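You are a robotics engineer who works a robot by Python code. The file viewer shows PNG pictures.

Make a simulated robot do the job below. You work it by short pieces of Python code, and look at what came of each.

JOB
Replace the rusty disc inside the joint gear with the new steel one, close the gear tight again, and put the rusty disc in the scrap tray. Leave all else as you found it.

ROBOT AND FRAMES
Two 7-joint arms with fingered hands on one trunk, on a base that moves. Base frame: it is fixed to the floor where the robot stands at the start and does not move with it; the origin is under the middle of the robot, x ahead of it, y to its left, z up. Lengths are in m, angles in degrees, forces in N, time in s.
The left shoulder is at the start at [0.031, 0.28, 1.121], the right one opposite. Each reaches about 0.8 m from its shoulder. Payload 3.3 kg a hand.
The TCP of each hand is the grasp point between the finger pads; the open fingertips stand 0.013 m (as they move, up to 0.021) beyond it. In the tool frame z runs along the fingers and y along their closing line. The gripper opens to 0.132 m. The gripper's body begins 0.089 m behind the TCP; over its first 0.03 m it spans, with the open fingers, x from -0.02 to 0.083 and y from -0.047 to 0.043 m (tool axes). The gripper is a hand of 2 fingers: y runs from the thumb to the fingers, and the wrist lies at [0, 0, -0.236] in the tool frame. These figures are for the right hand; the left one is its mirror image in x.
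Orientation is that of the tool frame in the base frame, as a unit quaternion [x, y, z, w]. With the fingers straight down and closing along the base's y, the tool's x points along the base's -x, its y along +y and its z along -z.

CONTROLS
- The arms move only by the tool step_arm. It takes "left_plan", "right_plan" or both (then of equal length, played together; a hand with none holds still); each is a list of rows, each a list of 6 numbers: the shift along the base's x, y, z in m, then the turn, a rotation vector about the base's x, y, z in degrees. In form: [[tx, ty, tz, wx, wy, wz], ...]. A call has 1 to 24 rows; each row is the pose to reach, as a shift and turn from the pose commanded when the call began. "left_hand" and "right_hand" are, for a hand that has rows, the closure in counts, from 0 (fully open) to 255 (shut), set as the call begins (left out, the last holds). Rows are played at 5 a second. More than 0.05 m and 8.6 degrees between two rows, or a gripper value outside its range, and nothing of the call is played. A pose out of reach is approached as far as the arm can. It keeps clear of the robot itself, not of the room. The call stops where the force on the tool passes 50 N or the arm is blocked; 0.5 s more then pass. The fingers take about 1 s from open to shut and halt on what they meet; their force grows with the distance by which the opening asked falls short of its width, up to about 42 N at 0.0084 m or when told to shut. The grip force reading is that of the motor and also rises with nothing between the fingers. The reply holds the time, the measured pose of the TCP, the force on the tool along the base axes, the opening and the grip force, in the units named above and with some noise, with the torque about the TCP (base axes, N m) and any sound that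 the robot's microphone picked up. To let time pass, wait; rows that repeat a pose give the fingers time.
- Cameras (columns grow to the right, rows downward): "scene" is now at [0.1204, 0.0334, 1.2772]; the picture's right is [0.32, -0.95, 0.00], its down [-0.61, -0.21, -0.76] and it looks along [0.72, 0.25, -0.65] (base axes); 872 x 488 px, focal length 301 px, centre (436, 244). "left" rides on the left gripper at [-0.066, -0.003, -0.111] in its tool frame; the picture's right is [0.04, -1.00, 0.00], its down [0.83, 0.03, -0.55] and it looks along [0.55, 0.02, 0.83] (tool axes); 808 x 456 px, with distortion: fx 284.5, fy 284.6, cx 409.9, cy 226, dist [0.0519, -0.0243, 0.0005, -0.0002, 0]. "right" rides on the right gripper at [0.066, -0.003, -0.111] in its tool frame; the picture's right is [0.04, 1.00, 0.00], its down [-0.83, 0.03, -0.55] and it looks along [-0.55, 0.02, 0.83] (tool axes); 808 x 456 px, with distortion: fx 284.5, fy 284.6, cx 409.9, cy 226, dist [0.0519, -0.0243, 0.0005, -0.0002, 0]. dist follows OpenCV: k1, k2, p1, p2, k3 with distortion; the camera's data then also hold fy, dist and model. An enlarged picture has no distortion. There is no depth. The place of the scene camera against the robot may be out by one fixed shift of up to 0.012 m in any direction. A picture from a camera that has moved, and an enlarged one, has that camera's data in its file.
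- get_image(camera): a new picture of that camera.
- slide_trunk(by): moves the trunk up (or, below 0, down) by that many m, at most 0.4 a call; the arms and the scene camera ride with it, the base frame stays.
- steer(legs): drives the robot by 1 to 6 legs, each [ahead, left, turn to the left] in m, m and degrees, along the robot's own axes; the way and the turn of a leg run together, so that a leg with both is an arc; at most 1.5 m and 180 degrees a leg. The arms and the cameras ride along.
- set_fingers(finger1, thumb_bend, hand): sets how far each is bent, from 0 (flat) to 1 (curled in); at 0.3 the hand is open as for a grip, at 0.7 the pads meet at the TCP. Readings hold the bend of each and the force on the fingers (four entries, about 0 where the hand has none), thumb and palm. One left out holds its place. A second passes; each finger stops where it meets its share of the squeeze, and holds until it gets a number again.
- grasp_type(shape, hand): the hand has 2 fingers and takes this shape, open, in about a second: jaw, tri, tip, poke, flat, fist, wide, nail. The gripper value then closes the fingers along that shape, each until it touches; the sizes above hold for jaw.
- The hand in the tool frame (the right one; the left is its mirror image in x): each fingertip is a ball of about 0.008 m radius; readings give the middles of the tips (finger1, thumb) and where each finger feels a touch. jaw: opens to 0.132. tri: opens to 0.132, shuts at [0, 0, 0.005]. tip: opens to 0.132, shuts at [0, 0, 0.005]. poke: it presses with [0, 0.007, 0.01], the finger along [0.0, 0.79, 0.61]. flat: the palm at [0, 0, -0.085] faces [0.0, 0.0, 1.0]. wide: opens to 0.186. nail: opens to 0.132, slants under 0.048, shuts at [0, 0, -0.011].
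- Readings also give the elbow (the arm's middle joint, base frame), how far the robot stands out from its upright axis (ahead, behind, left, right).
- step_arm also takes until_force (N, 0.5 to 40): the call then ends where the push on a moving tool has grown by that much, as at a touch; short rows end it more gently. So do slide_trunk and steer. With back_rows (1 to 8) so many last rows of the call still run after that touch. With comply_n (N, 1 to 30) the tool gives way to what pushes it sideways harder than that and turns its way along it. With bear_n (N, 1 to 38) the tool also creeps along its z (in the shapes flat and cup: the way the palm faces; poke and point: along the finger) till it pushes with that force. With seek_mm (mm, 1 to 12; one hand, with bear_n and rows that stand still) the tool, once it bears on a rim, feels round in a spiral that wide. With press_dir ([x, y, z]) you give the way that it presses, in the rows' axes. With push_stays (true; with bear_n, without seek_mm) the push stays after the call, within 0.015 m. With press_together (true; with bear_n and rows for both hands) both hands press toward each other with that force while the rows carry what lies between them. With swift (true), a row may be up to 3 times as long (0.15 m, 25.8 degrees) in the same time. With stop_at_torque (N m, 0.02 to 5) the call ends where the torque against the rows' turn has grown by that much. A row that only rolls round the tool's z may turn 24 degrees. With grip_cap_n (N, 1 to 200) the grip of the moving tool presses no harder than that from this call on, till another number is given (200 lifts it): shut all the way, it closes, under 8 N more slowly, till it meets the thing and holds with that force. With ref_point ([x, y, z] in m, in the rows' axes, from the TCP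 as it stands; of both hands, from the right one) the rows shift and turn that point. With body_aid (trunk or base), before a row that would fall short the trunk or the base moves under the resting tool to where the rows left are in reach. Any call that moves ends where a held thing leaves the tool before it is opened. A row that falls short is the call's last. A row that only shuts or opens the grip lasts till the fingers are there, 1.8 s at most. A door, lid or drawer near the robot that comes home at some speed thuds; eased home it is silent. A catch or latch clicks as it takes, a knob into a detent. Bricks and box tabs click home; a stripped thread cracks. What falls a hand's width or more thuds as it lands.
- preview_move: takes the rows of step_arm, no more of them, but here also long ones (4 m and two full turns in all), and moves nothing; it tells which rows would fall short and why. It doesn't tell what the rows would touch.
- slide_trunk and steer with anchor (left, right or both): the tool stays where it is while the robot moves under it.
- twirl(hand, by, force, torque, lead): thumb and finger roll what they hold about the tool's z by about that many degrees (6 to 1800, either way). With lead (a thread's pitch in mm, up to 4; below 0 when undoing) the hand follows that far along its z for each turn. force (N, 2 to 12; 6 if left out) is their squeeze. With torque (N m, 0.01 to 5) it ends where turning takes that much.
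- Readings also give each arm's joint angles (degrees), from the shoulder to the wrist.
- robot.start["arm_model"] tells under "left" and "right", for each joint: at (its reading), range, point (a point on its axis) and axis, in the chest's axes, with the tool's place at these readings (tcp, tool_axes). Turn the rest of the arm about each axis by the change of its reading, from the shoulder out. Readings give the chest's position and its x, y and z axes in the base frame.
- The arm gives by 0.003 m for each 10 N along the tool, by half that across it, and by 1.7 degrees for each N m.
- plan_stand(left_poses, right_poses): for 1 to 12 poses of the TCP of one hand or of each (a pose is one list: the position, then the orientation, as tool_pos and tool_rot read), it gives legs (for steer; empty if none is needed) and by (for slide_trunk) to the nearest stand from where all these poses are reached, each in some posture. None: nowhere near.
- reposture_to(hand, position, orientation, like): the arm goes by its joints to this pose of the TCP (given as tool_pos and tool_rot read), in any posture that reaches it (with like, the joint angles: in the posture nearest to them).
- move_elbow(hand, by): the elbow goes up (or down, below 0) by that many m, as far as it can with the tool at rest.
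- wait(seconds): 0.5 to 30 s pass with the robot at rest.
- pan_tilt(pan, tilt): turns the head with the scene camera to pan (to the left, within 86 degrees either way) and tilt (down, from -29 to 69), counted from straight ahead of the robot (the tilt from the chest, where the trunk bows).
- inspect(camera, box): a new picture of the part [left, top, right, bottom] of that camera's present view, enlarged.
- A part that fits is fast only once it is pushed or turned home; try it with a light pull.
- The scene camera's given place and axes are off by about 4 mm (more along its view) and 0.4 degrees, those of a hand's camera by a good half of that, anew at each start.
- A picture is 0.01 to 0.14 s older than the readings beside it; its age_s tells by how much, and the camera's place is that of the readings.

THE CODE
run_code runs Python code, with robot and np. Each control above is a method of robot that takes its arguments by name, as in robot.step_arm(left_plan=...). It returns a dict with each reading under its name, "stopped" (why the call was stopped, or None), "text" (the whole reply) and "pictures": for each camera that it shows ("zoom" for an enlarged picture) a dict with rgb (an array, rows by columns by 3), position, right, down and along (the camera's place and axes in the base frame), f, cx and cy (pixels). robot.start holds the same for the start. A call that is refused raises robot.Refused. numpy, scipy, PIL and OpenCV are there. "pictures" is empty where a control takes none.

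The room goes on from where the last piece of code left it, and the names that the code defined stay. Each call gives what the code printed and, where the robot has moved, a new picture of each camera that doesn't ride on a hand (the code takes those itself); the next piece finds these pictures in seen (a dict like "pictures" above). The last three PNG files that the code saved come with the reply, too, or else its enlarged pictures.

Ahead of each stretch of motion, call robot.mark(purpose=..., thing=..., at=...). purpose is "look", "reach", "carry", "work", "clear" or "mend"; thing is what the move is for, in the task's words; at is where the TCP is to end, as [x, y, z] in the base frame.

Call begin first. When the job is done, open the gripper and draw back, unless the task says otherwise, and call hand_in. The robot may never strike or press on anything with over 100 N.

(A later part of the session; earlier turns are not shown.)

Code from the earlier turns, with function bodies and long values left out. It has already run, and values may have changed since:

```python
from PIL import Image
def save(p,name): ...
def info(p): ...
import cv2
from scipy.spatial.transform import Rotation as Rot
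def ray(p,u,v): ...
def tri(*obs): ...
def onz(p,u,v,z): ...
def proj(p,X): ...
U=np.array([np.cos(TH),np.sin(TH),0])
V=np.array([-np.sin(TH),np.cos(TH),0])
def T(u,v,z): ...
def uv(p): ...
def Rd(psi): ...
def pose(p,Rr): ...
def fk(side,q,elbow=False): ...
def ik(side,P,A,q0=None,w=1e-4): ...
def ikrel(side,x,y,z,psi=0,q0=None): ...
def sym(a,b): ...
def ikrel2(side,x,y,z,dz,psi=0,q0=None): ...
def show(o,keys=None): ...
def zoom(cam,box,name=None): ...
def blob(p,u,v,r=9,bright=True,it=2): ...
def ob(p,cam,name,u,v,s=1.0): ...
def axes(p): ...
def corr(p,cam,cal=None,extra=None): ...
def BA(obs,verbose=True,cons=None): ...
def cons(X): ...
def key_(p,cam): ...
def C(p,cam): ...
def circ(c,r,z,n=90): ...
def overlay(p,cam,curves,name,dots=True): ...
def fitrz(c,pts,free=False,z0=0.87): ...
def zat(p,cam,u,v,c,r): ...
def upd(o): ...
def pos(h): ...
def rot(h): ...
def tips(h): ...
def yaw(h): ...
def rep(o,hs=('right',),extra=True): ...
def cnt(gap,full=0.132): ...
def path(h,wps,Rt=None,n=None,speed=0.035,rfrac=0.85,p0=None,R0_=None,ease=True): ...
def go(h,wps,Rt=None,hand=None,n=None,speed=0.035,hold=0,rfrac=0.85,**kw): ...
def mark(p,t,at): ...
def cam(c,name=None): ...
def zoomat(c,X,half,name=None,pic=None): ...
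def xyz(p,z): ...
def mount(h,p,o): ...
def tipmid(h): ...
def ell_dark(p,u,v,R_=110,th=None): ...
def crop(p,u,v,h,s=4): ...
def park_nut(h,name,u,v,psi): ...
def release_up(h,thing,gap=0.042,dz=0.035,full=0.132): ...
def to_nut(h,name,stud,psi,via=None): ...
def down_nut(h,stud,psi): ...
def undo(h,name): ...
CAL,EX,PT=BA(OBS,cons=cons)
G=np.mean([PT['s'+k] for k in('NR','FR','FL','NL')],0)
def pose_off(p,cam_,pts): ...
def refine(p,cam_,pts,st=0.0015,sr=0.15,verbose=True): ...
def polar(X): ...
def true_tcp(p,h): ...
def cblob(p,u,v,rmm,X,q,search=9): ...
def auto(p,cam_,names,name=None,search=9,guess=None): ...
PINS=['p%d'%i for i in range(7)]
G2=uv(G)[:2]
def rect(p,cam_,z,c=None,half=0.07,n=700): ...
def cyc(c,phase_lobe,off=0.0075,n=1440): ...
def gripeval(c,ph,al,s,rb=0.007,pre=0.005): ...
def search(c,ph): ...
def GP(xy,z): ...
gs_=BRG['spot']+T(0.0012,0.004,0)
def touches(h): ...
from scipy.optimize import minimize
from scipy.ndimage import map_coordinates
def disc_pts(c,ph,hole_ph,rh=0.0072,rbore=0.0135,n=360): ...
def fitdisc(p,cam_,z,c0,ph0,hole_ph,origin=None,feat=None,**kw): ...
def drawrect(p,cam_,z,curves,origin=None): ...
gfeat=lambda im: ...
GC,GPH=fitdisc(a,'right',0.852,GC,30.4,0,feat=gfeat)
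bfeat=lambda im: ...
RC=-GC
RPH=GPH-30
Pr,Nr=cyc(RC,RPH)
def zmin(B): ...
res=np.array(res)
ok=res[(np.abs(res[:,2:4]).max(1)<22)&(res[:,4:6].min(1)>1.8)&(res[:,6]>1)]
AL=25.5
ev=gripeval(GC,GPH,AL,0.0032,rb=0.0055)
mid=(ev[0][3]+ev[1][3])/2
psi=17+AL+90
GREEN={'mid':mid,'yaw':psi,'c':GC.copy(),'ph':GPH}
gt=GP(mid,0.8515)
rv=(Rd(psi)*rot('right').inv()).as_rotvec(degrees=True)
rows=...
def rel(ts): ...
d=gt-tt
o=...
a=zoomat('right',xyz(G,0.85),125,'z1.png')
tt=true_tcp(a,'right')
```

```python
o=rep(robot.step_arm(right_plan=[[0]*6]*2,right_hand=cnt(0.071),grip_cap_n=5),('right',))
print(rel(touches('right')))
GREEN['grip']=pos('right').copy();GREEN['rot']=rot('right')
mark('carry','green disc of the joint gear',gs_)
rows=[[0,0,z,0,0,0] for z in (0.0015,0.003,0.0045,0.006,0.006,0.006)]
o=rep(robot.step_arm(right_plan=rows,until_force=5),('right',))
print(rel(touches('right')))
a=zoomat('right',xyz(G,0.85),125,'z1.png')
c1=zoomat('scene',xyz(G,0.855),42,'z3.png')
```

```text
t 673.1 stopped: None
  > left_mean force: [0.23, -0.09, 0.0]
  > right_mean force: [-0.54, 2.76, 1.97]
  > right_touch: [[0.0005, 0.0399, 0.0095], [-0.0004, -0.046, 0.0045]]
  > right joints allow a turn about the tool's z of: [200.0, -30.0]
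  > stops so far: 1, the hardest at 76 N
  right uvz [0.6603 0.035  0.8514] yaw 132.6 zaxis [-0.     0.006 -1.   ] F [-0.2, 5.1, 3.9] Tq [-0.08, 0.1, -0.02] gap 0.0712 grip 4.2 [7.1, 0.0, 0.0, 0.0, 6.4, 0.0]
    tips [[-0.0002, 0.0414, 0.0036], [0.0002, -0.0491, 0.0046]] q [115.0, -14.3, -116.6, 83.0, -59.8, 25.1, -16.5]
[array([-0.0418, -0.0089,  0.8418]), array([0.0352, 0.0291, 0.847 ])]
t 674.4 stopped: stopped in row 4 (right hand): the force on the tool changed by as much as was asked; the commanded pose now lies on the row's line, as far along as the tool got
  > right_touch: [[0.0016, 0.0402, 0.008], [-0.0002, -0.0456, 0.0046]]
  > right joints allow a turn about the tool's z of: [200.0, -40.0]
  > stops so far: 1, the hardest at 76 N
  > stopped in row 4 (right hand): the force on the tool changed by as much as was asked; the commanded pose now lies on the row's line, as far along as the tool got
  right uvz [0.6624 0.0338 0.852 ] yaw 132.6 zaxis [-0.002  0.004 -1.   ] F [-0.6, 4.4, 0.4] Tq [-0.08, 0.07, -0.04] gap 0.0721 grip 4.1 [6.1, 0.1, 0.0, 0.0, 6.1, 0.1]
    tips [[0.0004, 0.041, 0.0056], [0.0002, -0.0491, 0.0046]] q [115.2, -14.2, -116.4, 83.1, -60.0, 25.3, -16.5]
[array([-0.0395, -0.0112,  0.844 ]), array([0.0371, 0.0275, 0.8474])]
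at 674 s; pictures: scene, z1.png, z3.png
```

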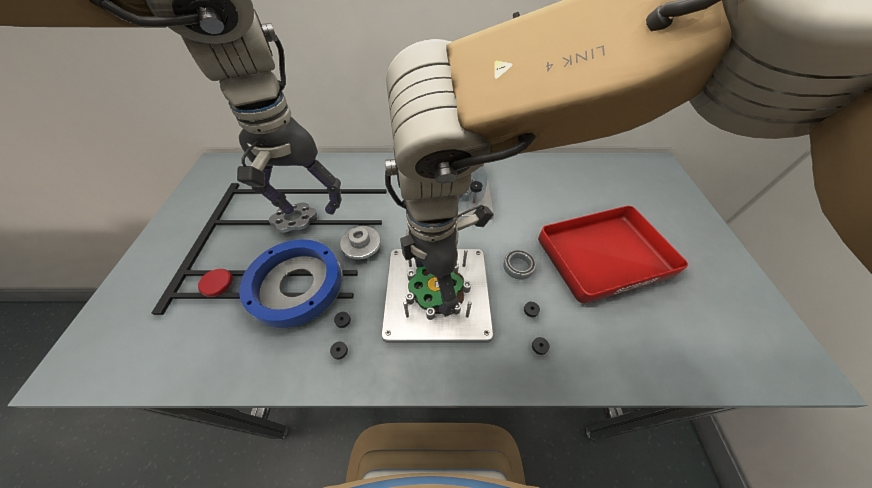

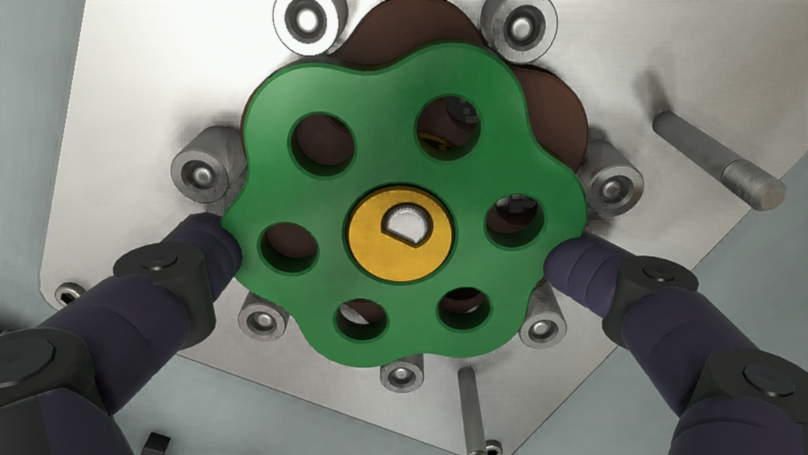

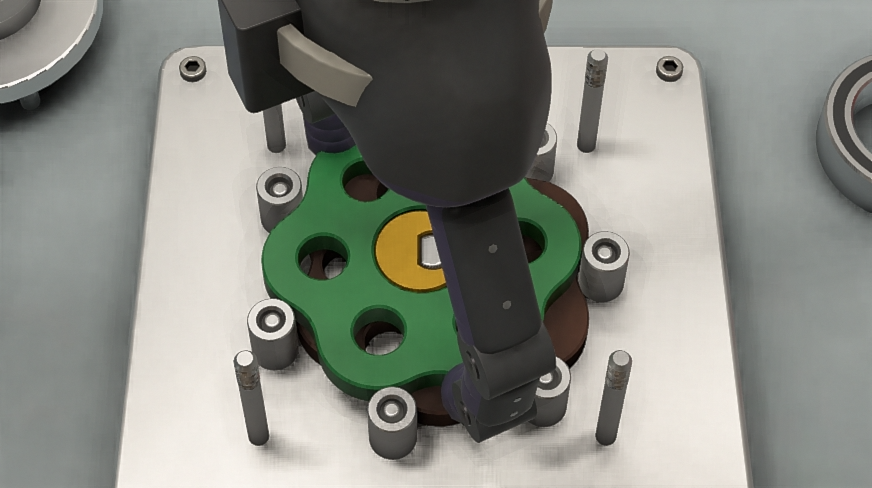

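```python
mark('mend','green disc of the joint gear: centre the pinch on the lobe tips',gt)
o=rep(robot.step_arm(right_plan=[[0]*6]*2,right_hand=cnt(0.094)),('right',))
def look_right(name='z1.png',half=125,X=None):
    a=zoomat('right',xyz(G,0.85) if X is None else X,half)
    auto(a,'right',['sNR','sFR','sNL','sFL']+PINS,search=12)
    tt=true_tcp(a,'right');print('true tcp',uv(tt)-np.r_[G2,0])
    return a,tt
a,tt=look_right()
GC,GPH=fitdisc(a,'right',0.852,GC,GPH-4,0,feat=gfeat);print(GC,GPH,np.degrees(np.arctan2(GC[1],GC[0])))
RC,RPH=-GC,GPH-30
tp=[uv(t_)[:2]-G2 for t_ in tips('right')+(tt-pos('right'))];print(tp)
t=np.linspace(0,6.28,80);e=np.c_[np.cos(t),np.sin(t)]
Image.fromarray(np.hstack([drawrect(a,'right',0.852,[disc_pts(GC,GPH,0)[0],np.vstack([x+0.008*e for x in tp])]),drawrect(a,'right',0.8423,[cyc(RC,RPH)[0]])])).save('z1.png')
```

```text
t 676.8 stopped: None
  > left_mean force: [0.02, 0.16, -0.06]
  > right_mean force: [-0.67, 1.91, 1.26]
  > right joints allow a turn about the tool's z of: [200.0, -30.0]
  > stops so far: 1, the hardest at 76 N
  right uvz [0.6628 0.0341 0.8516] yaw 132.8 zaxis [-0.004  0.001 -1.   ] F [-0.5, 0.2, -0.4] Tq [-0.02, -0.04, 0.03] gap 0.0941 grip 0.1 [0.0, 0.1, 0.0, 0.1, 0.0, 0.0]
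    tips [[0.0008, 0.0549, 0.0052], [-0.0004, -0.0565, 0.0054]] q [115.2, -14.6, -116.6, 82.3, -60.1, 25.8, -16.8]
refine right [0.8 0.8 0.5] [-0.02 -0.01  0.  ] res 1.56
{'p0': 1.1, 'p1': 1.4, 'p2': 1.1, 'p3': 1.8, 'p4': 0.9, 'p5': 0.7, 'p6': 0.6}
true tcp [-0.0027  0.0087  0.8521]
[0.0005 0.0027] 35.957296675826896 79.59101575198822
[array([-0.0518, -0.0159]), array([0.048 , 0.0337])]
at 677 s; pictures: scene, z1.png
```

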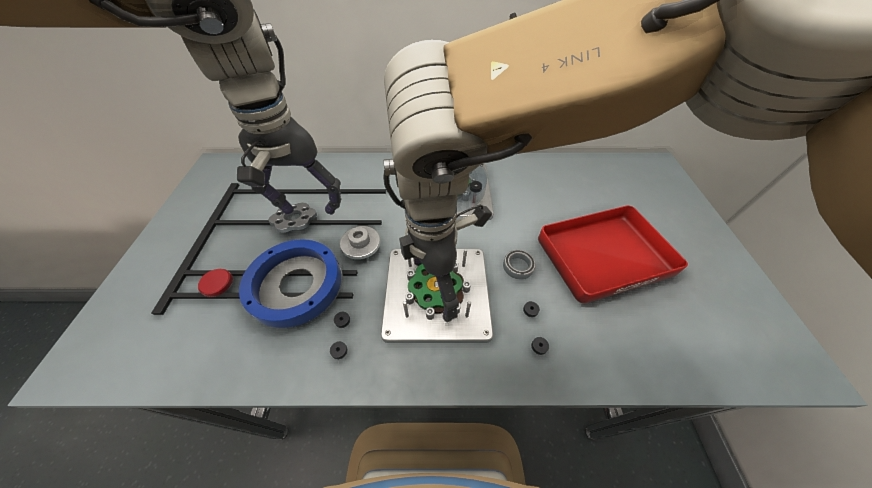

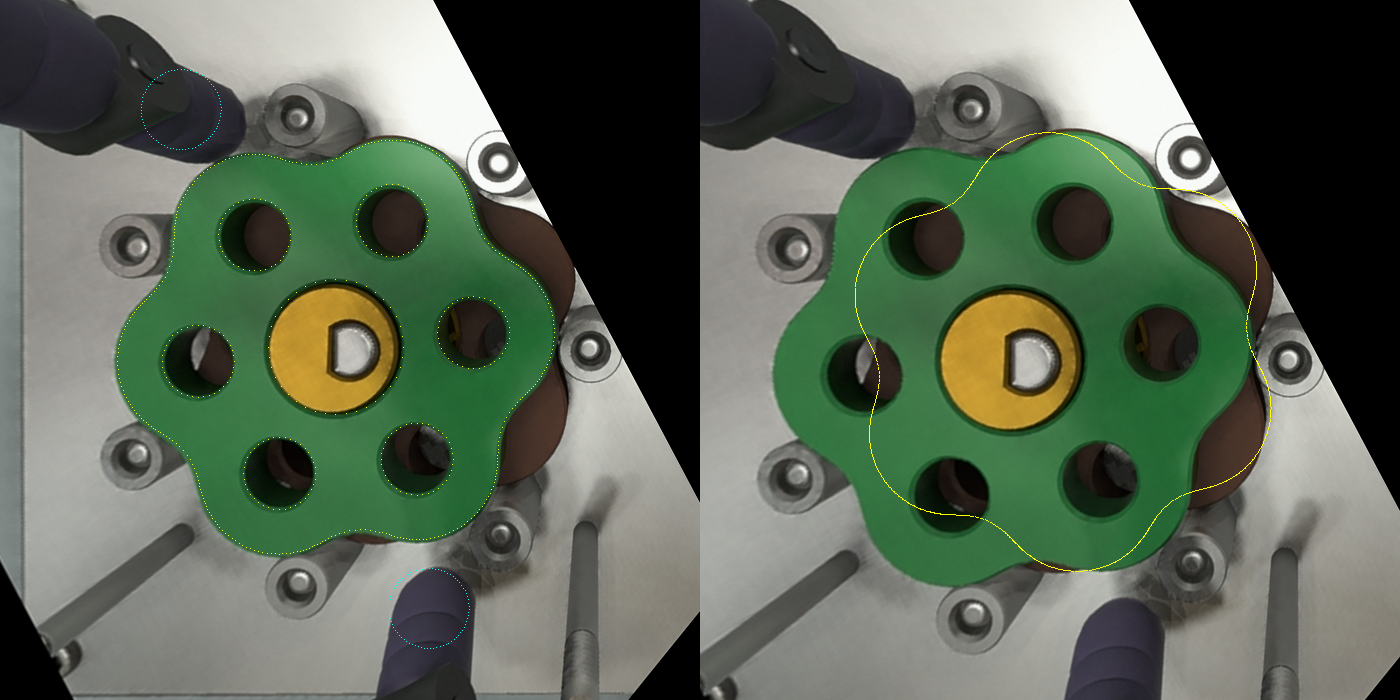

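```python
def fit_rusty(p,cam_,c0,ph0,z=0.8423):
    im=rect(p,cam_,z).astype(np.float32)
    brown=((im[...,0]>im[...,1]*1.12)&(im[...,0]>im[...,2]*1.15)&(im[...,0]<150)).astype(np.float32)
    occ=(im[...,1]>im[...,0]*1.25).astype(np.float32)
    occ=cv2.dilate(occ,np.ones((9,9)))
    b=cv2.GaussianBlur(brown,(0,0),2)
    return im,b,occ
im,b,occ=fit_rusty(a,'right',RC,RPH)
out=[]
for ph in(-3,0,3): out.append(drawrect(a,'right',0.8423,[cyc(np.array([0,-0.0035]),ph)[0]])[100:620,330:640])
Image.fromarray(np.hstack(out)).resize((1395,780)).save('z1.png')
RC=np.array([0,-0.0035]);RPH=-1;Pr,Nr=cyc(RC,RPH)
res=[]
for al in np.arange(0,180,1):
    if min(abs(al-x) for x in(36,96,156))>14: continue
    for s in np.arange(-0.006,0.0061,0.0005):
        A_,B_=gripeval(GC,GPH,al,s,rb=0.0045,pre=0.006)
        res.append((al,s*1000,A_[0],B_[0],A_[1]*1000,B_[1]*1000,min(A_[2],B_[2])*1000,zmin(A_[3])*1000,zmin(B_[3])*1000))
res=np.array(res)
for dm in(6,9,12):
    ok=res[(np.abs(res[:,2:4]).max(1)<dm)&(res[:,6]>-1)]
    print(dm);print(ok[np.argsort(-ok[:,4:6].min(1))][:5].round(1))
```

```text
6
[[155.   -1.5  -5.1  -2.5   0.1   0.6   4.2 841.3 848.5]
 [155.   -1.   -4.3  -1.7  -0.2   0.3   4.5 841.3 848.4]
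 [156.   -2.   -5.3  -5.3  -0.2   1.9   4.7 841.3 848.7]
 [154.   -1.   -5.6  -0.4   0.6  -0.5   3.4 841.3 848.2]
 [156.   -1.5  -3.8  -4.5  -0.7   1.7   5.2 841.3 848.7]]
9
[[155.   -2.5  -8.1  -5.5   1.1   1.7   3.1 841.3 848.7]
 [156.   -3.   -8.4  -8.3   0.9   3.    3.6 841.3 848.9]
 [155.   -2.   -6.6  -4.    0.6   1.1   3.6 841.3 848.6]
 [156.   -2.5  -6.8  -6.8   0.3   2.5   4.1 841.3 848.8]
 [154.   -2.   -7.9  -2.7   1.4   0.3   2.6 841.3 848.4]]
12
[[155.   -3.5 -11.1  -8.5   2.2   2.8   2.  841.3 848.9]
 [156.   -4.  -10.6 -11.3   1.7   4.1   2.8 841.3 849.1]
 [155.   -3.   -9.6  -7.    1.7   2.2   2.6 841.3 848.8]
 [154.   -3.  -10.8  -5.7   2.4   1.4   1.5 841.3 848.6]
 [156.   -3.5  -9.9  -9.8   1.4   3.6   3.1 841.3 849. ]]
at 677 s; pictures: z1.png
```

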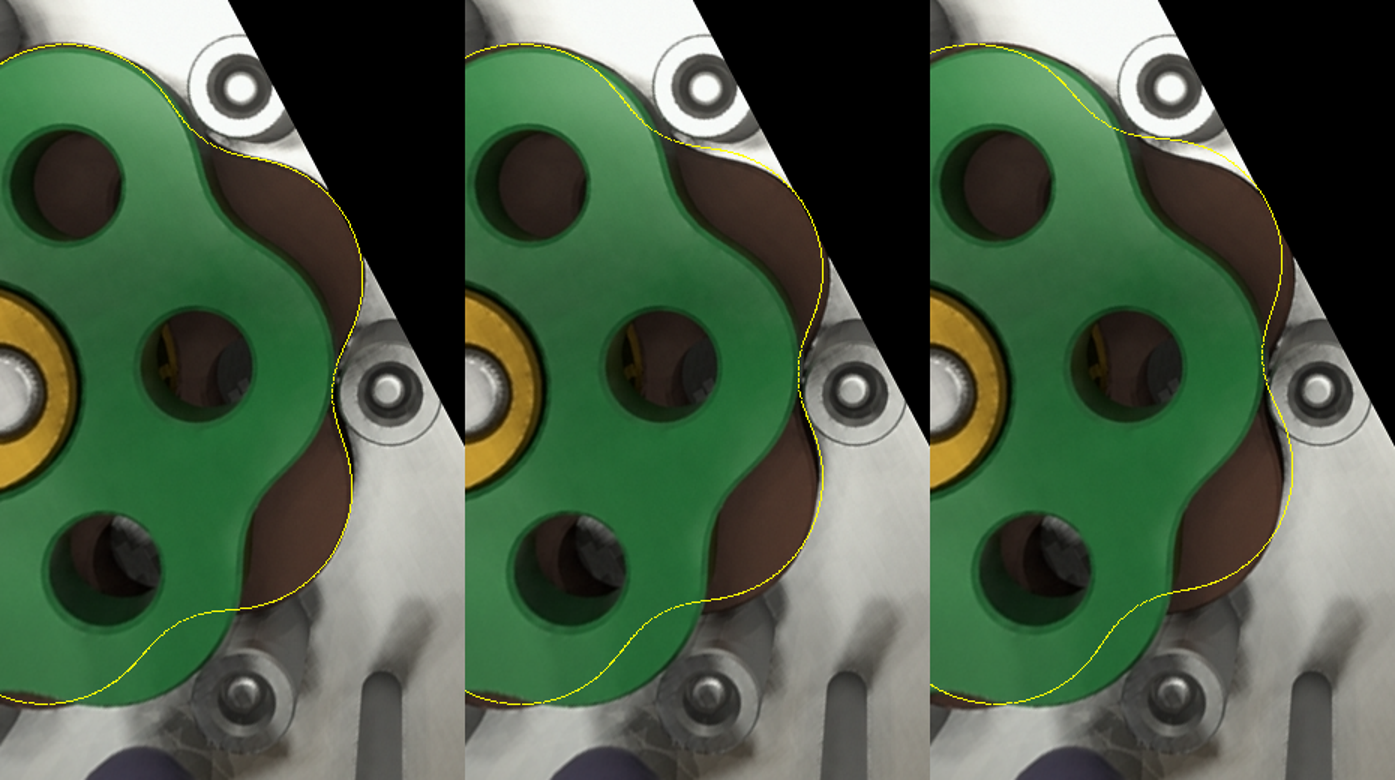

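```python
AL=155.3;ev=gripeval(GC,GPH,AL,-0.0017,rb=0.0045);print(ev)
mid=(ev[0][3]+ev[1][3])/2;psi=17+AL-90
GREEN={'mid':mid,'yaw':psi,'c':GC.copy(),'ph':GPH}
gt=GP(mid,0.8538)
mark('mend','green disc of the joint gear: pinch across the lobe tips',gt)
d=gt-tt
rv=(Rd(psi)*rot('right').inv()).as_rotvec(degrees=True)
rows=[[0,0,0.007,0,0,0],[0,0,0.016,0,0,0]]+[list(np.r_[d[:2]*k,z])+list(rv*k) for k,z in zip((0.06,0.2,0.35,0.5,0.66,0.82,0.95,1,1),(0.020,0.021,0.021,0.021,0.021,0.021,0.020,0.018,0.016))]
o=rep(robot.step_arm(right_plan=rows),('right',))
a,tt=look_right()
d=gt-tt;print(uv(d))
o=go('right',[pos('right')+d*[0.7,0.7,0.5],pos('right')+d*[0.7,0.7,1]],Rd(psi),n=4,until_force=3)
a,tt=look_right();print(uv(gt-tt))
GC,GPH=fitdisc(a,'right',0.852,GC,GPH,0,feat=gfeat);print(GC,GPH)
def line_of(tt,h='right'):
    tp=[uv(t_)[:2]-G2 for t_ in tips(h)+(tt-pos(h))];dd=tp[0]-tp[1];al=np.degrees(np.arctan2(dd[1],dd[0]))%180
    nrm=np.array([-np.sin(np.radians(al)),np.cos(np.radians(al))]);return al,(tp[0]+tp[1])/2,nrm,tp
al,m_,nrm,tp=line_of(tt);s=(m_-GC)@nrm;print(al,s,[(round(x[0],1),round(x[1]*1000,1)) for x in gripeval(GC,GPH,al,s,rb=0.0045)])
Image.fromarray(drawrect(a,'right',0.849,[np.vstack([x+0.008*e for x in tp])])).save('z1.png')
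```

```text
[(np.float64(-5.391489930891637), np.float64(6.745299264215333e-05), np.float64(0.004258890569127529), array([-0.0428,  0.0244])), (np.float64(-3.6840868704519334), np.float64(0.00112599198479176), np.float64(0.01302451570799096), array([ 0.0452, -0.016 ]))]
t 679.4 stopped: None
  > right joints allow a turn about the tool's z of: [150.0, -100.0]
  > stops so far: 1, the hardest at 76 N
  right uvz [0.6676 0.0272 0.8672] yaw 82.3 zaxis [ 0.001 -0.002 -1.   ] F [0.5, 0.8, -0.4] Tq [0.02, 0.01, -0.02] gap 0.0941 grip 0.1 [0.1, 0.1, 0.1, 0.0, 0.1, 0.0]
    tips [[0.0008, 0.0549, 0.0052], [-0.0004, -0.0565, 0.0054]] q [111.3, -11.7, -107.3, 80.1, -72.3, 21.3, 27.4]
refine right [1.3 0.2 0.9] [ 0.04 -0.03 -0.02] res 1.2
{'p0': 0.8, 'p1': 0.4, 'p2': 0.4, 'p3': 0.3, 'p5': 0.2, 'p6': 1.2}
true tcp [0.0027 0.0012 0.8682]
[-0.0014  0.003  -0.0144]
t 680.6 stopped: None
  > right joints allow a turn about the tool's z of: [150.0, -90.0]
  > stops so far: 1, the hardest at 76 N
  right uvz [0.6644 0.0293 0.8538] yaw 82.3 zaxis [ 0.001 -0.002 -1.   ] F [0.6, -0.5, 0.3] Tq [-0.03, -0.04, -0.02] gap 0.0941 grip 0.1 [0.1, 0.1, 0.0, 0.1, 0.0, 0.0]
    tips [[0.0008, 0.0549, 0.0052], [-0.0004, -0.0565, 0.0054]] q [109.4, -12.4, -108.2, 79.8, -71.4, 19.7, 27.7]
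refine right [1.7 0.8 1.2] [ 0.07 -0.05  0.05] res 1.44
{'p0': 0.7, 'p1': 1.0, 'p2': 0.5, 'p3': 0.9, 'p5': 0.5, 'p6': 1.4}
true tcp [-0.0001  0.0041  0.8551]
[ 0.0013  0.0001 -0.0013]
[0.0005 0.0026] 36.035546783040346
155.9134759985495 -0.0008547826519759346 [(np.float64(-2.1), np.float64(-1.4)), (np.float64(-2.4), np.float64(0.8))]
at 681 s; pictures: scene, z1.png
```

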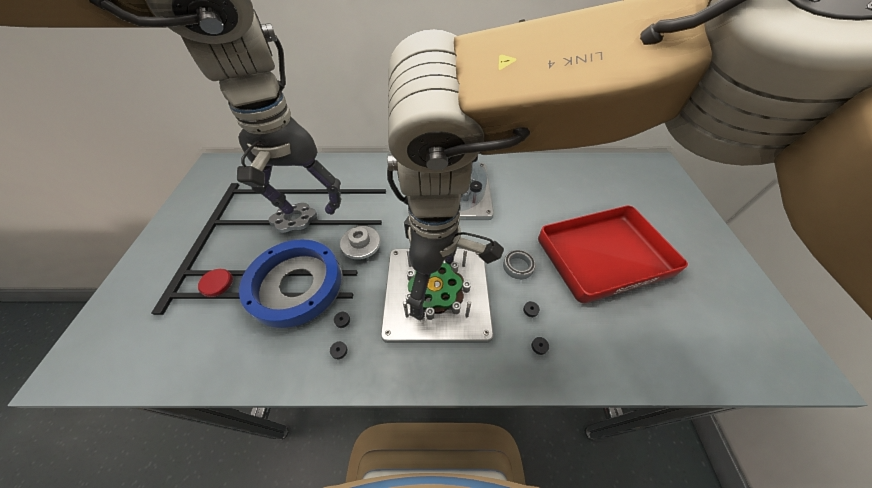

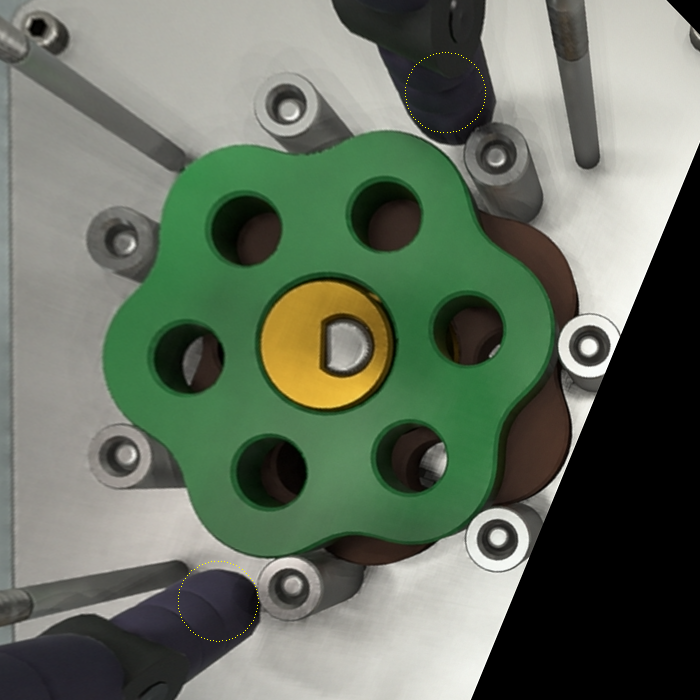

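```python
d=T(0.0008,0.0006,-0.0018)
o=rep(robot.step_arm(right_plan=[list(d)+[0,0,0]]*2),('right',))
o=rep(robot.step_arm(right_plan=[[0]*6]*4,right_hand=cnt(0.0755),grip_cap_n=4),('right',))
print(rel(touches('right')))
a,tt=look_right();save(a,'z1.png')
GC,GPH=fitdisc(a,'right',0.852,GC,GPH,0,feat=gfeat);print(GC,GPH)
al,m_,nrm,tp=line_of(tt);s=(m_-GC)@nrm;print(al,s,[(round(x[0],1),round(x[1]*1000,1)) for x in gripeval(GC,GPH,al,s,rb=0.0045)])
```

```text
t 681.4 stopped: None
  > right joints allow a turn about the tool's z of: [150.0, -90.0]
  > stops so far: 1, the hardest at 76 N
  right uvz [0.6649 0.029  0.8541] yaw 82.3 zaxis [ 0.001 -0.002 -1.   ] F [-1.1, 0.0, 0.1] Tq [-0.01, 0.01, -0.01] gap 0.0941 grip 0.3 [0.0, 0.1, 0.0, 0.0, 0.1, 0.1]
    tips [[0.0008, 0.0549, 0.0052], [-0.0004, -0.0565, 0.0054]] q [109.2, -12.5, -108.4, 79.5, -71.3, 19.6, 27.6]
t 682.7 stopped: None
  > left_mean force: [-0.33, -0.24, -0.1]
  > right_mean force: [0.2, 0.29, 0.26]
  > right_touch: [[0.0013, 0.0434, 0.0057], [-0.0005, -0.0465, 0.0036]]
  > right joints allow a turn about the tool's z of: [150.0, -90.0]
  > stops so far: 1, the hardest at 76 N
  right uvz [0.665  0.0291 0.854 ] yaw 82.3 zaxis [ 0.001 -0.002 -1.   ] F [0.3, 0.4, -1.2] Tq [-0.01, 0.02, -0.07] gap 0.0823 grip 3.7 [4.0, 0.0, 0.0, 0.0, 3.9, 0.1]
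    tips [[0.0003, 0.0479, 0.0049], [0.0, -0.0522, 0.004]] q [109.2, -12.5, -108.4, 79.5, -71.3, 19.6, 27.6]
[array([-0.0414,  0.0198,  0.8482]), array([ 0.0411, -0.0161,  0.8505])]
refine right [1.  0.1 0.7] [ 0.22  0.02 -0.05] res 2.16
{'sFR': 2.1, 'p0': 0.8, 'p2': 0.8, 'p3': 0.8, 'p5': 0.7, 'p6': 2.2}
true tcp [-0.0003  0.0033  0.855 ]
[0.0003 0.0025] 35.83517504893398
155.46884245232258 -0.0003361743949154555 [(np.float64(-1.1), np.float64(-1.7)), (np.float64(-0.4), np.float64(-0.3))]
at 683 s; pictures: scene, z1.png
```

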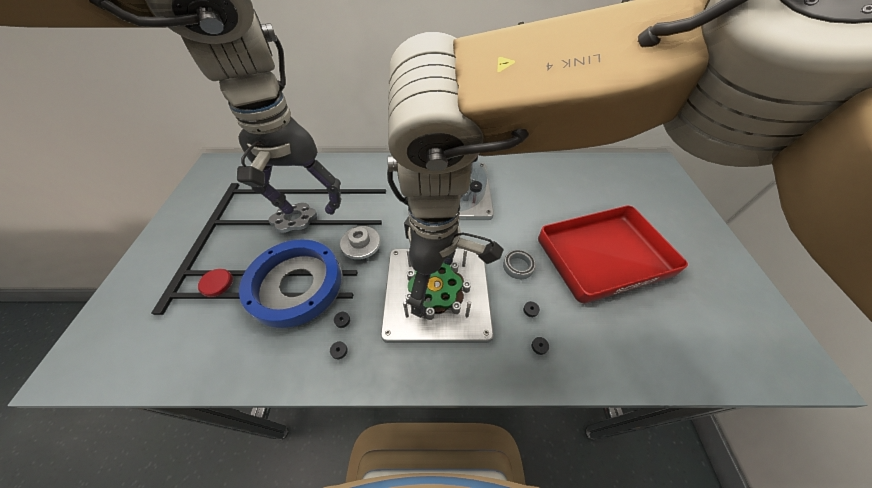

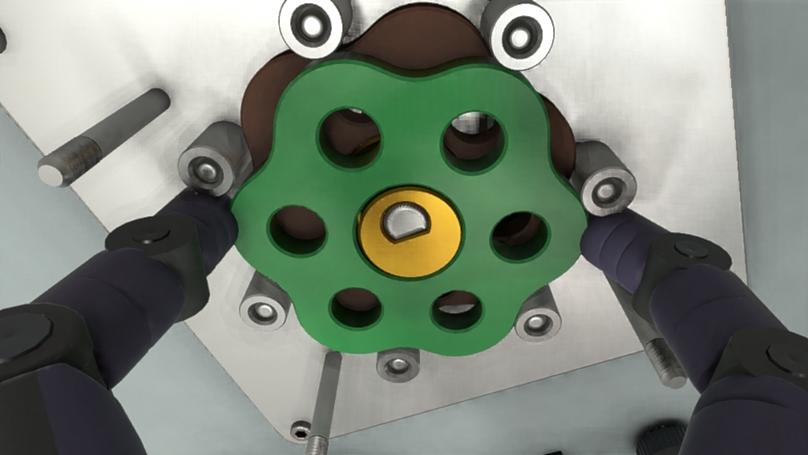

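```python
GREEN['grip']=pos('right').copy();GREEN['rot']=rot('right');GREEN['pic0']=a;GREEN['tt']=tt
mark('carry','green disc of the joint gear',gs_)
rows=[[0,0,z,0,0,0] for z in (0.002,0.004,0.006,0.008,0.008,0.008)]
o=rep(robot.step_arm(right_plan=rows,until_force=5),('right',))
print(rel(touches('right')))
a=zoomat('right',xyz(G,0.85),125,'z1.png')
c1=zoomat('scene',xyz(G,0.855),42,'z3.png')
```

```text
t 684.4 stopped: None
  > left_mean force: [0.2, 0.08, -0.02]
  > right_mean force: [-1.22, 0.28, 1.02]
  > right_touch: [[0.0007, 0.0429, 0.0128], [0.0002, -0.0432, 0.0101]]
  > right joints allow a turn about the tool's z of: [150.0, -90.0]
  > stops so far: 1, the hardest at 76 N
  right uvz [0.6648 0.029  0.8597] yaw 82.3 zaxis [ 0.001 -0.002 -1.   ] F [-1.9, 0.1, 2.1] Tq [0.02, -0.02, 0.0] gap 0.0701 grip 0.5 [1.6, 0.0, 0.0, 0.1, 0.7, 0.0]
    tips [[0.0, 0.0426, 0.0044], [0.0003, -0.0433, 0.0049]] q [110.1, -12.3, -107.8, 79.5, -71.9, 20.5, 27.4]
[array([-0.0408,  0.0201,  0.8468]), array([ 0.0377, -0.0155,  0.8497])]
at 684 s; pictures: scene, z1.png, z3.png
```

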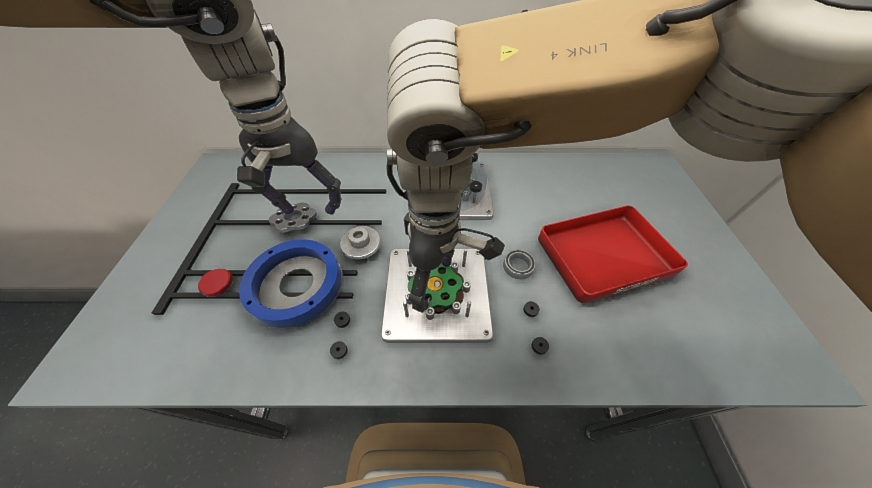

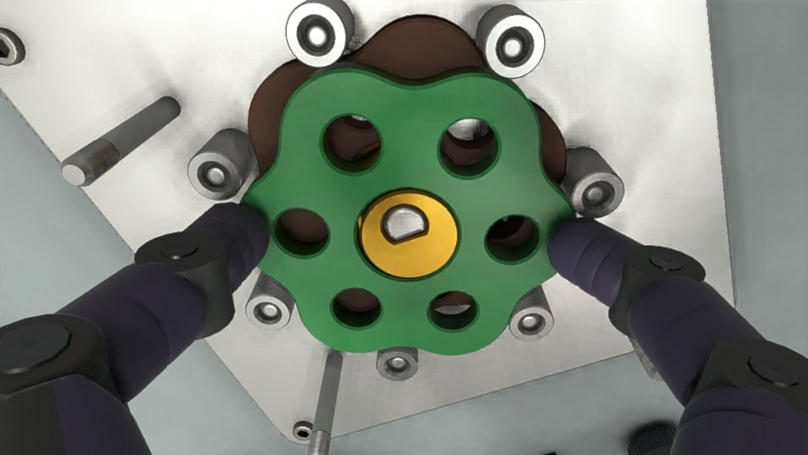

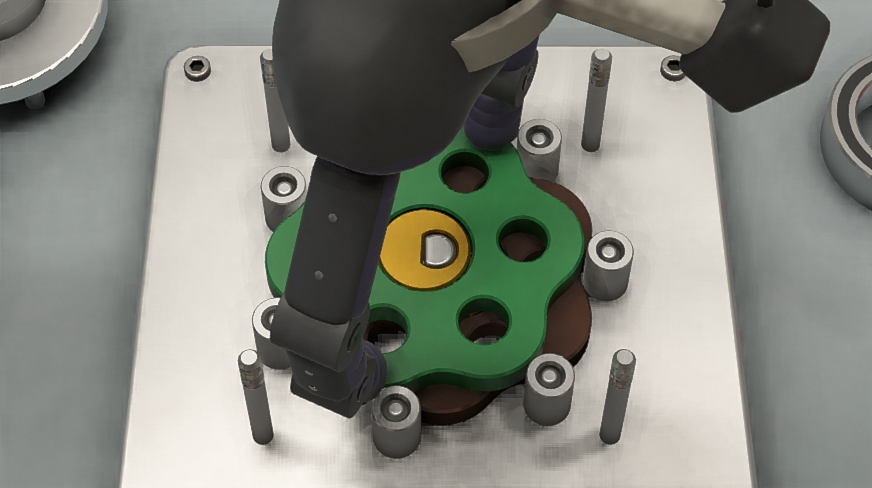

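```python
mark('mend','green disc of the joint gear: pinch at mid height',xyz(gt,0.851))
o=rep(robot.step_arm(right_plan=[[0]*6],right_hand=cnt(0.094)),('right',))
d=T(0.0008,0.0008,-0.0105)
o=rep(robot.step_arm(right_plan=[list(d*[1,1,k])+[0,0,0] for k in(0.35,0.7,1,1)],until_force=4),('right',))
a,tt=look_right();save(a,'z1.png')
GC,GPH=fitdisc(a,'right',0.852,GC,GPH,0,feat=gfeat);print(GC,GPH)
al,m_,nrm,tp=line_of(tt);s=(m_-GC)@nrm;print(al,s,[(round(x[0],1),round(x[1]*1000,1)) for x in gripeval(GC,GPH,al,s,rb=0.0055)])
c1=zoomat('scene',xyz(G,0.855),42,'z3.png')
```

```text
t 685.5 stopped: None
  > left_mean force: [0.27, 0.04, -0.04]
  > right_mean force: [-0.07, 0.38, 0.6]
  > right joints allow a turn about the tool's z of: [150.0, -90.0]
  > stops so far: 1, the hardest at 76 N
  right uvz [0.6651 0.0288 0.8593] yaw 82.3 zaxis [ 0.001 -0.002 -1.   ] F [0.1, -0.8, 0.5] Tq [0.02, 0.01, 0.0] gap 0.095 grip 0.2 [0.0, 0.0, 0.0, 0.1, 0.0, 0.0]
    tips [[0.0001, 0.0554, 0.0063], [0.0008, -0.0547, 0.0046]] q [110.1, -12.3, -107.8, 79.5, -71.9, 20.4, 27.4]
t 686.4 stopped: None
  > right joints allow a turn about the tool's z of: [150.0, -90.0]
  > stops so far: 1, the hardest at 76 N
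  right uvz [0.6672 0.0308 0.8503] yaw 82.3 zaxis [ 0.001 -0.002 -1.   ] F [0.0, -0.3, -0.3] Tq [0.02, -0.01, -0.02] gap 0.0949 grip 0.1 [0.1, 0.0, 0.0, 0.0, 0.0, 0.0]
    tips [[0.0001, 0.0554, 0.0063], [0.0008, -0.0547, 0.0046]] q [108.8, -12.8, -108.6, 78.7, -71.2, 19.6, 27.1]
refine right [ 0.4 -0.9  1. ] [ 0.03 -0.02  0.05] res 1.08
{'p0': 0.9, 'p1': 1.1, 'p2': 0.4, 'p3': 0.8, 'p4': 0.3, 'p5': 0.1, 'p6': 1.1}
true tcp [0.0014 0.0037 0.8513]
[0.0006 0.0027] 35.89221180195915
154.93332925579693 -0.0007271142030142975 [(np.float64(-2.8), np.float64(-0.4)), (np.float64(-1.0), np.float64(0.2))]
at 686 s; pictures: scene, z1.png, z3.png
```

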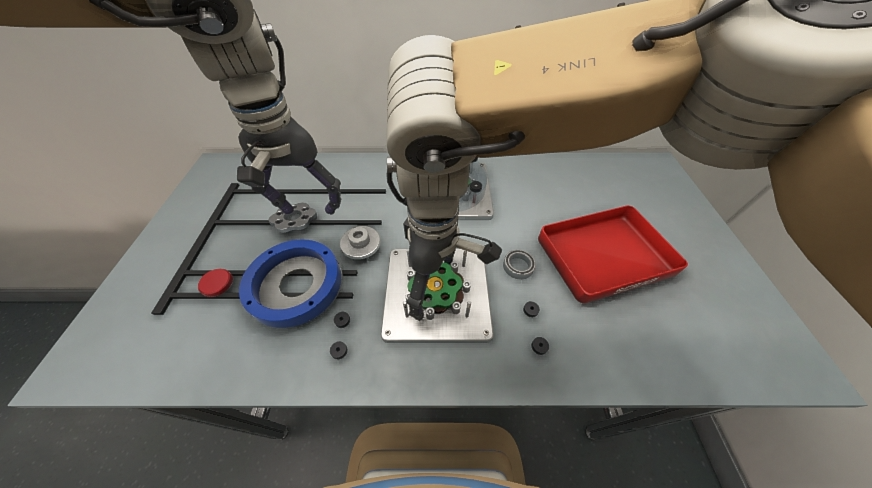

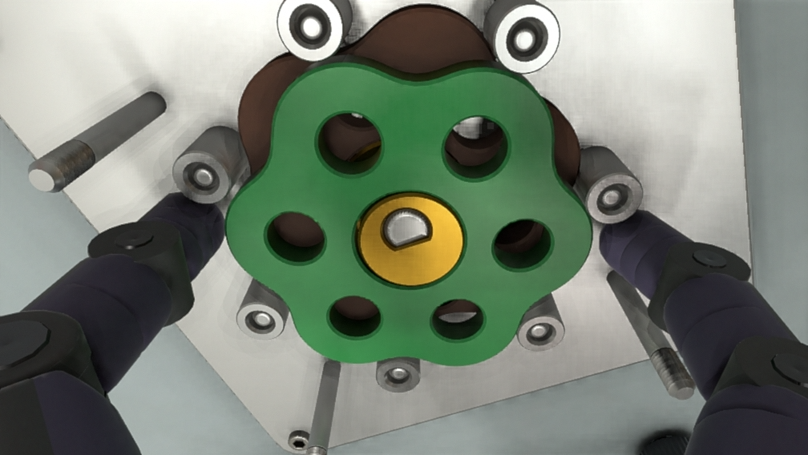

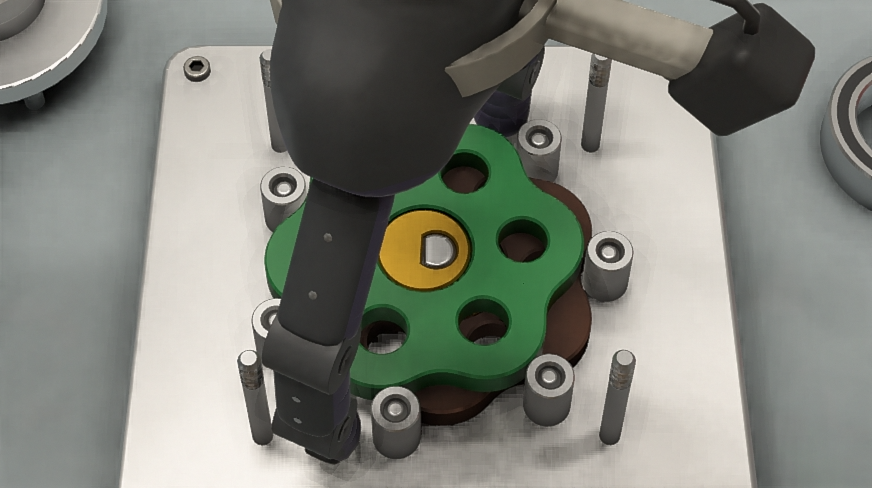

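```python
o=rep(robot.step_arm(right_plan=[[0]*6]*4,right_hand=cnt(0.074),grip_cap_n=9),('right',))
print(rel(touches('right')))
a,tt=look_right();save(a,'z1.png')
GC,GPH=fitdisc(a,'right',0.852,GC,GPH,0,feat=gfeat);print(GC,GPH)
al,m_,nrm,tp=line_of(tt);s=(m_-GC)@nrm;print(al,s,[(round(x[0],1),round(x[1]*1000,1)) for x in gripeval(GC,GPH,al,s,rb=0.0055)])
```

```text
t 687.8 stopped: None
  > left_mean force: [-0.07, -0.21, -0.17]
  > right_mean force: [-0.35, -0.11, 1.3]
  > right_touch: [[0.0003, 0.0428, 0.0051], [0.001, -0.0449, 0.0047]]
  > right joints allow a turn about the tool's z of: [150.0, -90.0]
  > stops so far: 1, the hardest at 76 N
  right uvz [0.6662 0.0298 0.8516] yaw 82.3 zaxis [ 0.005 -0.002 -1.   ] F [-0.3, 0.4, 4.9] Tq [-0.03, -0.09, 0.0] gap 0.0768 grip 9.2 [7.6, 0.0, 0.0, 0.0, 7.4, 0.1]
    tips [[-0.0003, 0.046, 0.0046], [0.0003, -0.0485, 0.005]] q [109.0, -12.8, -108.5, 78.8, -71.3, 19.6, 27.2]
[array([-0.0391,  0.0212,  0.8463]), array([ 0.0403, -0.0161,  0.8472])]
refine right [0.6 0.7 1.5] [ 0.06 -0.02  0.08] res 1.56
{'p0': 0.8, 'p1': 1.6, 'p2': 0.4, 'p3': 1.0, 'p4': 0.4, 'p5': 0.2, 'p6': 1.2}
true tcp [0.0004 0.0044 0.8531]
[0.0005 0.0028] 35.495831164482084
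154.93264603792127 -0.0014347481113104286 [(np.float64(-4.7), np.float64(0.6)), (np.float64(-2.8), np.float64(0.7))]
at 688 s; pictures: scene, z1.png
```

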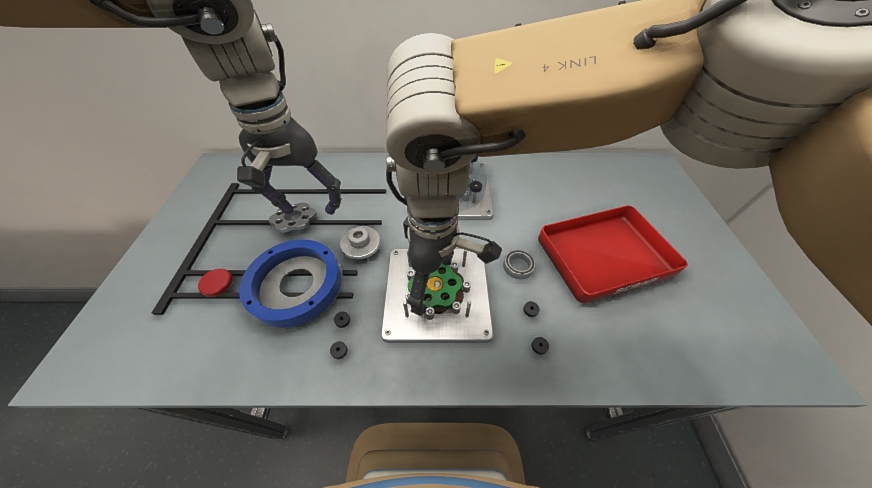

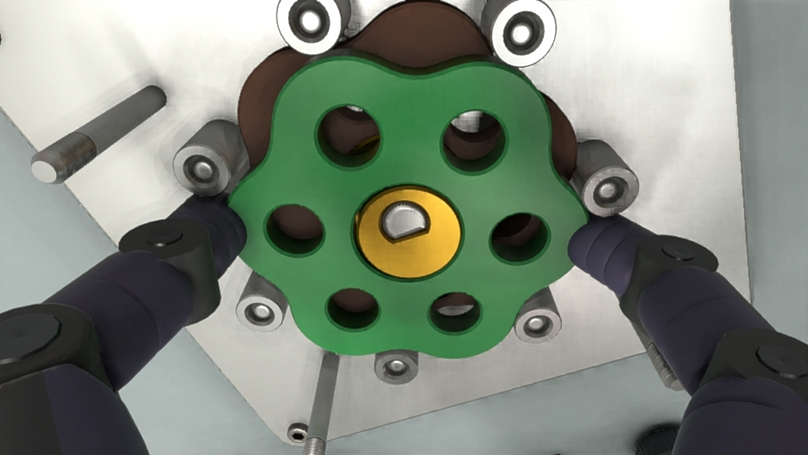

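```python
GREEN['grip']=pos('right').copy();GREEN['rot']=rot('right');GREEN['pic0']=a;GREEN['tt']=tt
mark('carry','green disc of the joint gear',gs_)
rows=[[0,0,z,0,0,0] for z in (0.002,0.004,0.006,0.008,0.008,0.008)]
o=rep(robot.step_arm(right_plan=rows,until_force=12),('right',))
print(rel(touches('right')))
a=zoomat('right',xyz(G,0.85),125,'z1.png')
c1=zoomat('scene',xyz(G,0.855),42,'z3.png')
```

```text
t 689.2 stopped: None
  > left_mean force: [0.14, 0.05, 0.13]
  > right_mean force: [0.38, 0.33, -2.75]
  > right_touch: [[-0.0003, 0.0431, 0.0057], [0.0004, -0.0451, 0.0051]]
  > right joints allow a turn about the tool's z of: [150.0, -90.0]
  > stops so far: 1, the hardest at 76 N
  right uvz [0.6665 0.0309 0.8574] yaw 82.1 zaxis [ 0.003 -0.003 -1.   ] F [0.6, 0.3, -2.4] Tq [-0.02, 0.0, -0.04] gap 0.0761 grip 9.1 [7.6, 0.0, 0.0, 0.0, 8.5, 0.0]
    tips [[-0.0001, 0.045, 0.0047], [0.0003, -0.0485, 0.005]] q [109.7, -12.7, -107.9, 79.1, -71.8, 20.1, 27.4]
[array([-0.0388,  0.0231,  0.8515]), array([ 0.0409, -0.0146,  0.8525])]
at 689 s; pictures: scene, z1.png, z3.png
```

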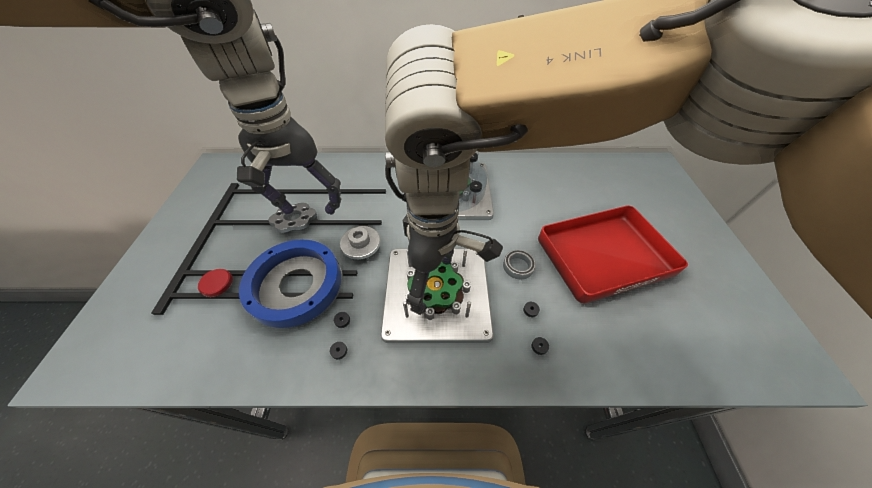

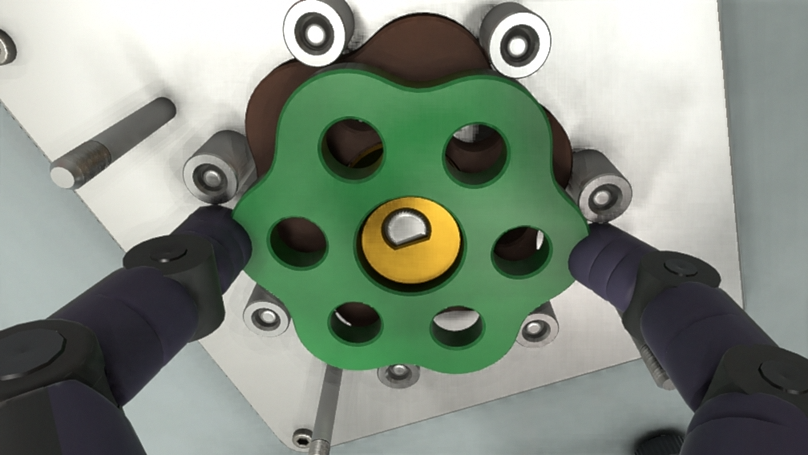

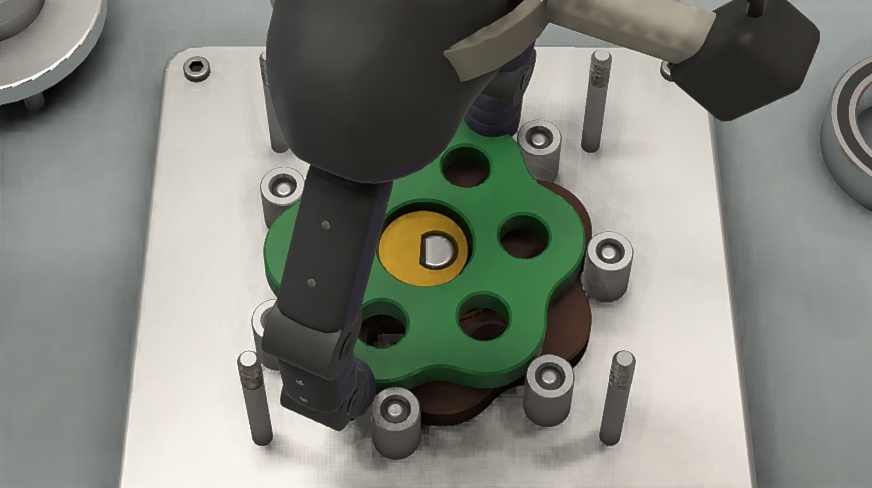

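```python
def disc3d_pts(x,hole_ph,rbore=0.0135):
    P,N=disc_pts(np.zeros(2),x[3],hole_ph,rbore=rbore)
    Rm=Rot.from_rotvec((U*x[4]+V*x[5])*np.pi/180)
    f=lambda Q: Rm.apply(Q[:,:1]*U+Q[:,1:2]*V)+T(x[0]/1000,x[1]/1000,x[2]/1000)
    return f(P-N*0.0004),f(P+N*0.0004),f(P)
def fit3d(views,x0,hole_ph,feat=None,rbore=0.0135,sig=(3,1.5,0.8),fix_tilt=False,clip=(-20,40)):
    x=np.array(x0,float)
    for sg in sig:
        Fs=[]
        for p,cam_ in views:
            im=np.asarray(p['rgb']).astype(np.float32);F=im if feat is None else feat(im)[...,None]
            Fs.append((C(p,cam_),cv2.GaussianBlur(F,(0,0),sg).reshape(F.shape)))
        def score(y):
            xx=np.r_[y,x[4:]] if fix_tilt else y
            A_,B_,_=disc3d_pts(xx,hole_ph,rbore);s=0
            for q,Fb in Fs:
                sm=lambda X:np.stack([map_coordinates(Fb[...,k],(proj(q,X)-0.5).T[::-1],order=1,mode='nearest') for k in range(Fb.shape[2])],1)
                d=sm(A_)-sm(B_)
                s-=np.mean(np.sqrt(np.linalg.norm(d,axis=1))) if feat is None else np.mean(np.clip(d,*clip))
            return s
        y=x[:4] if fix_tilt else x;st=np.diag([.7,.7,1,1.2,1.5,1.5][:len(y)])
        y=minimize(score,y,method='Nelder-Mead',options=dict(initial_simplex=y+np.r_[np.zeros((1,len(y))),st],xatol=.02,fatol=1e-4,maxfev=900)).x
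        x[:len(y)]=y
    return x
auto(a,'right',['sNR','sFR']+PINS,search=12);tt=true_tcp(a,'right');print(uv(tt))
auto(c1,'scene',['sNR','sNL','sFR','sFL']+PINS,search=12)
x=fit3d([(a,'right'),(c1,'scene')],[G2[0]*1000+.5,G2[1]*1000+2.8,856,35.5,0,0],0,feat=gfeat);print(x,'ball below top',x[2]-(tt[2]-0.005)*1000)
overlay(a,'right',[disc3d_pts(x,0)[2][::2]],'z1.png')
```

```text
refine right [ 0.4 -0.8  1.1] [ 0.04 -0.01  0.  ] res 1.32
{'p0': 0.9, 'p1': 1.5, 'p2': 0.7, 'p3': 0.7, 'p4': 0.2, 'p5': 0.4, 'p6': 1.3}
[0.6669 0.0302 0.8585]
refine scene [ 0.  0. -0.] [-0.05 -0.08  0.07] res 1.68
{'sNL': 1.9, 'p1': 0.3, 'p2': 0.1, 'p3': 0.7, 'p4': 1.0, 'p6': 0.9}
[666.4737  28.877  855.7768  35.3448   2.008   -0.9111] ball below top 2.2673152597595845
at 689 s; pictures: z1.png
```

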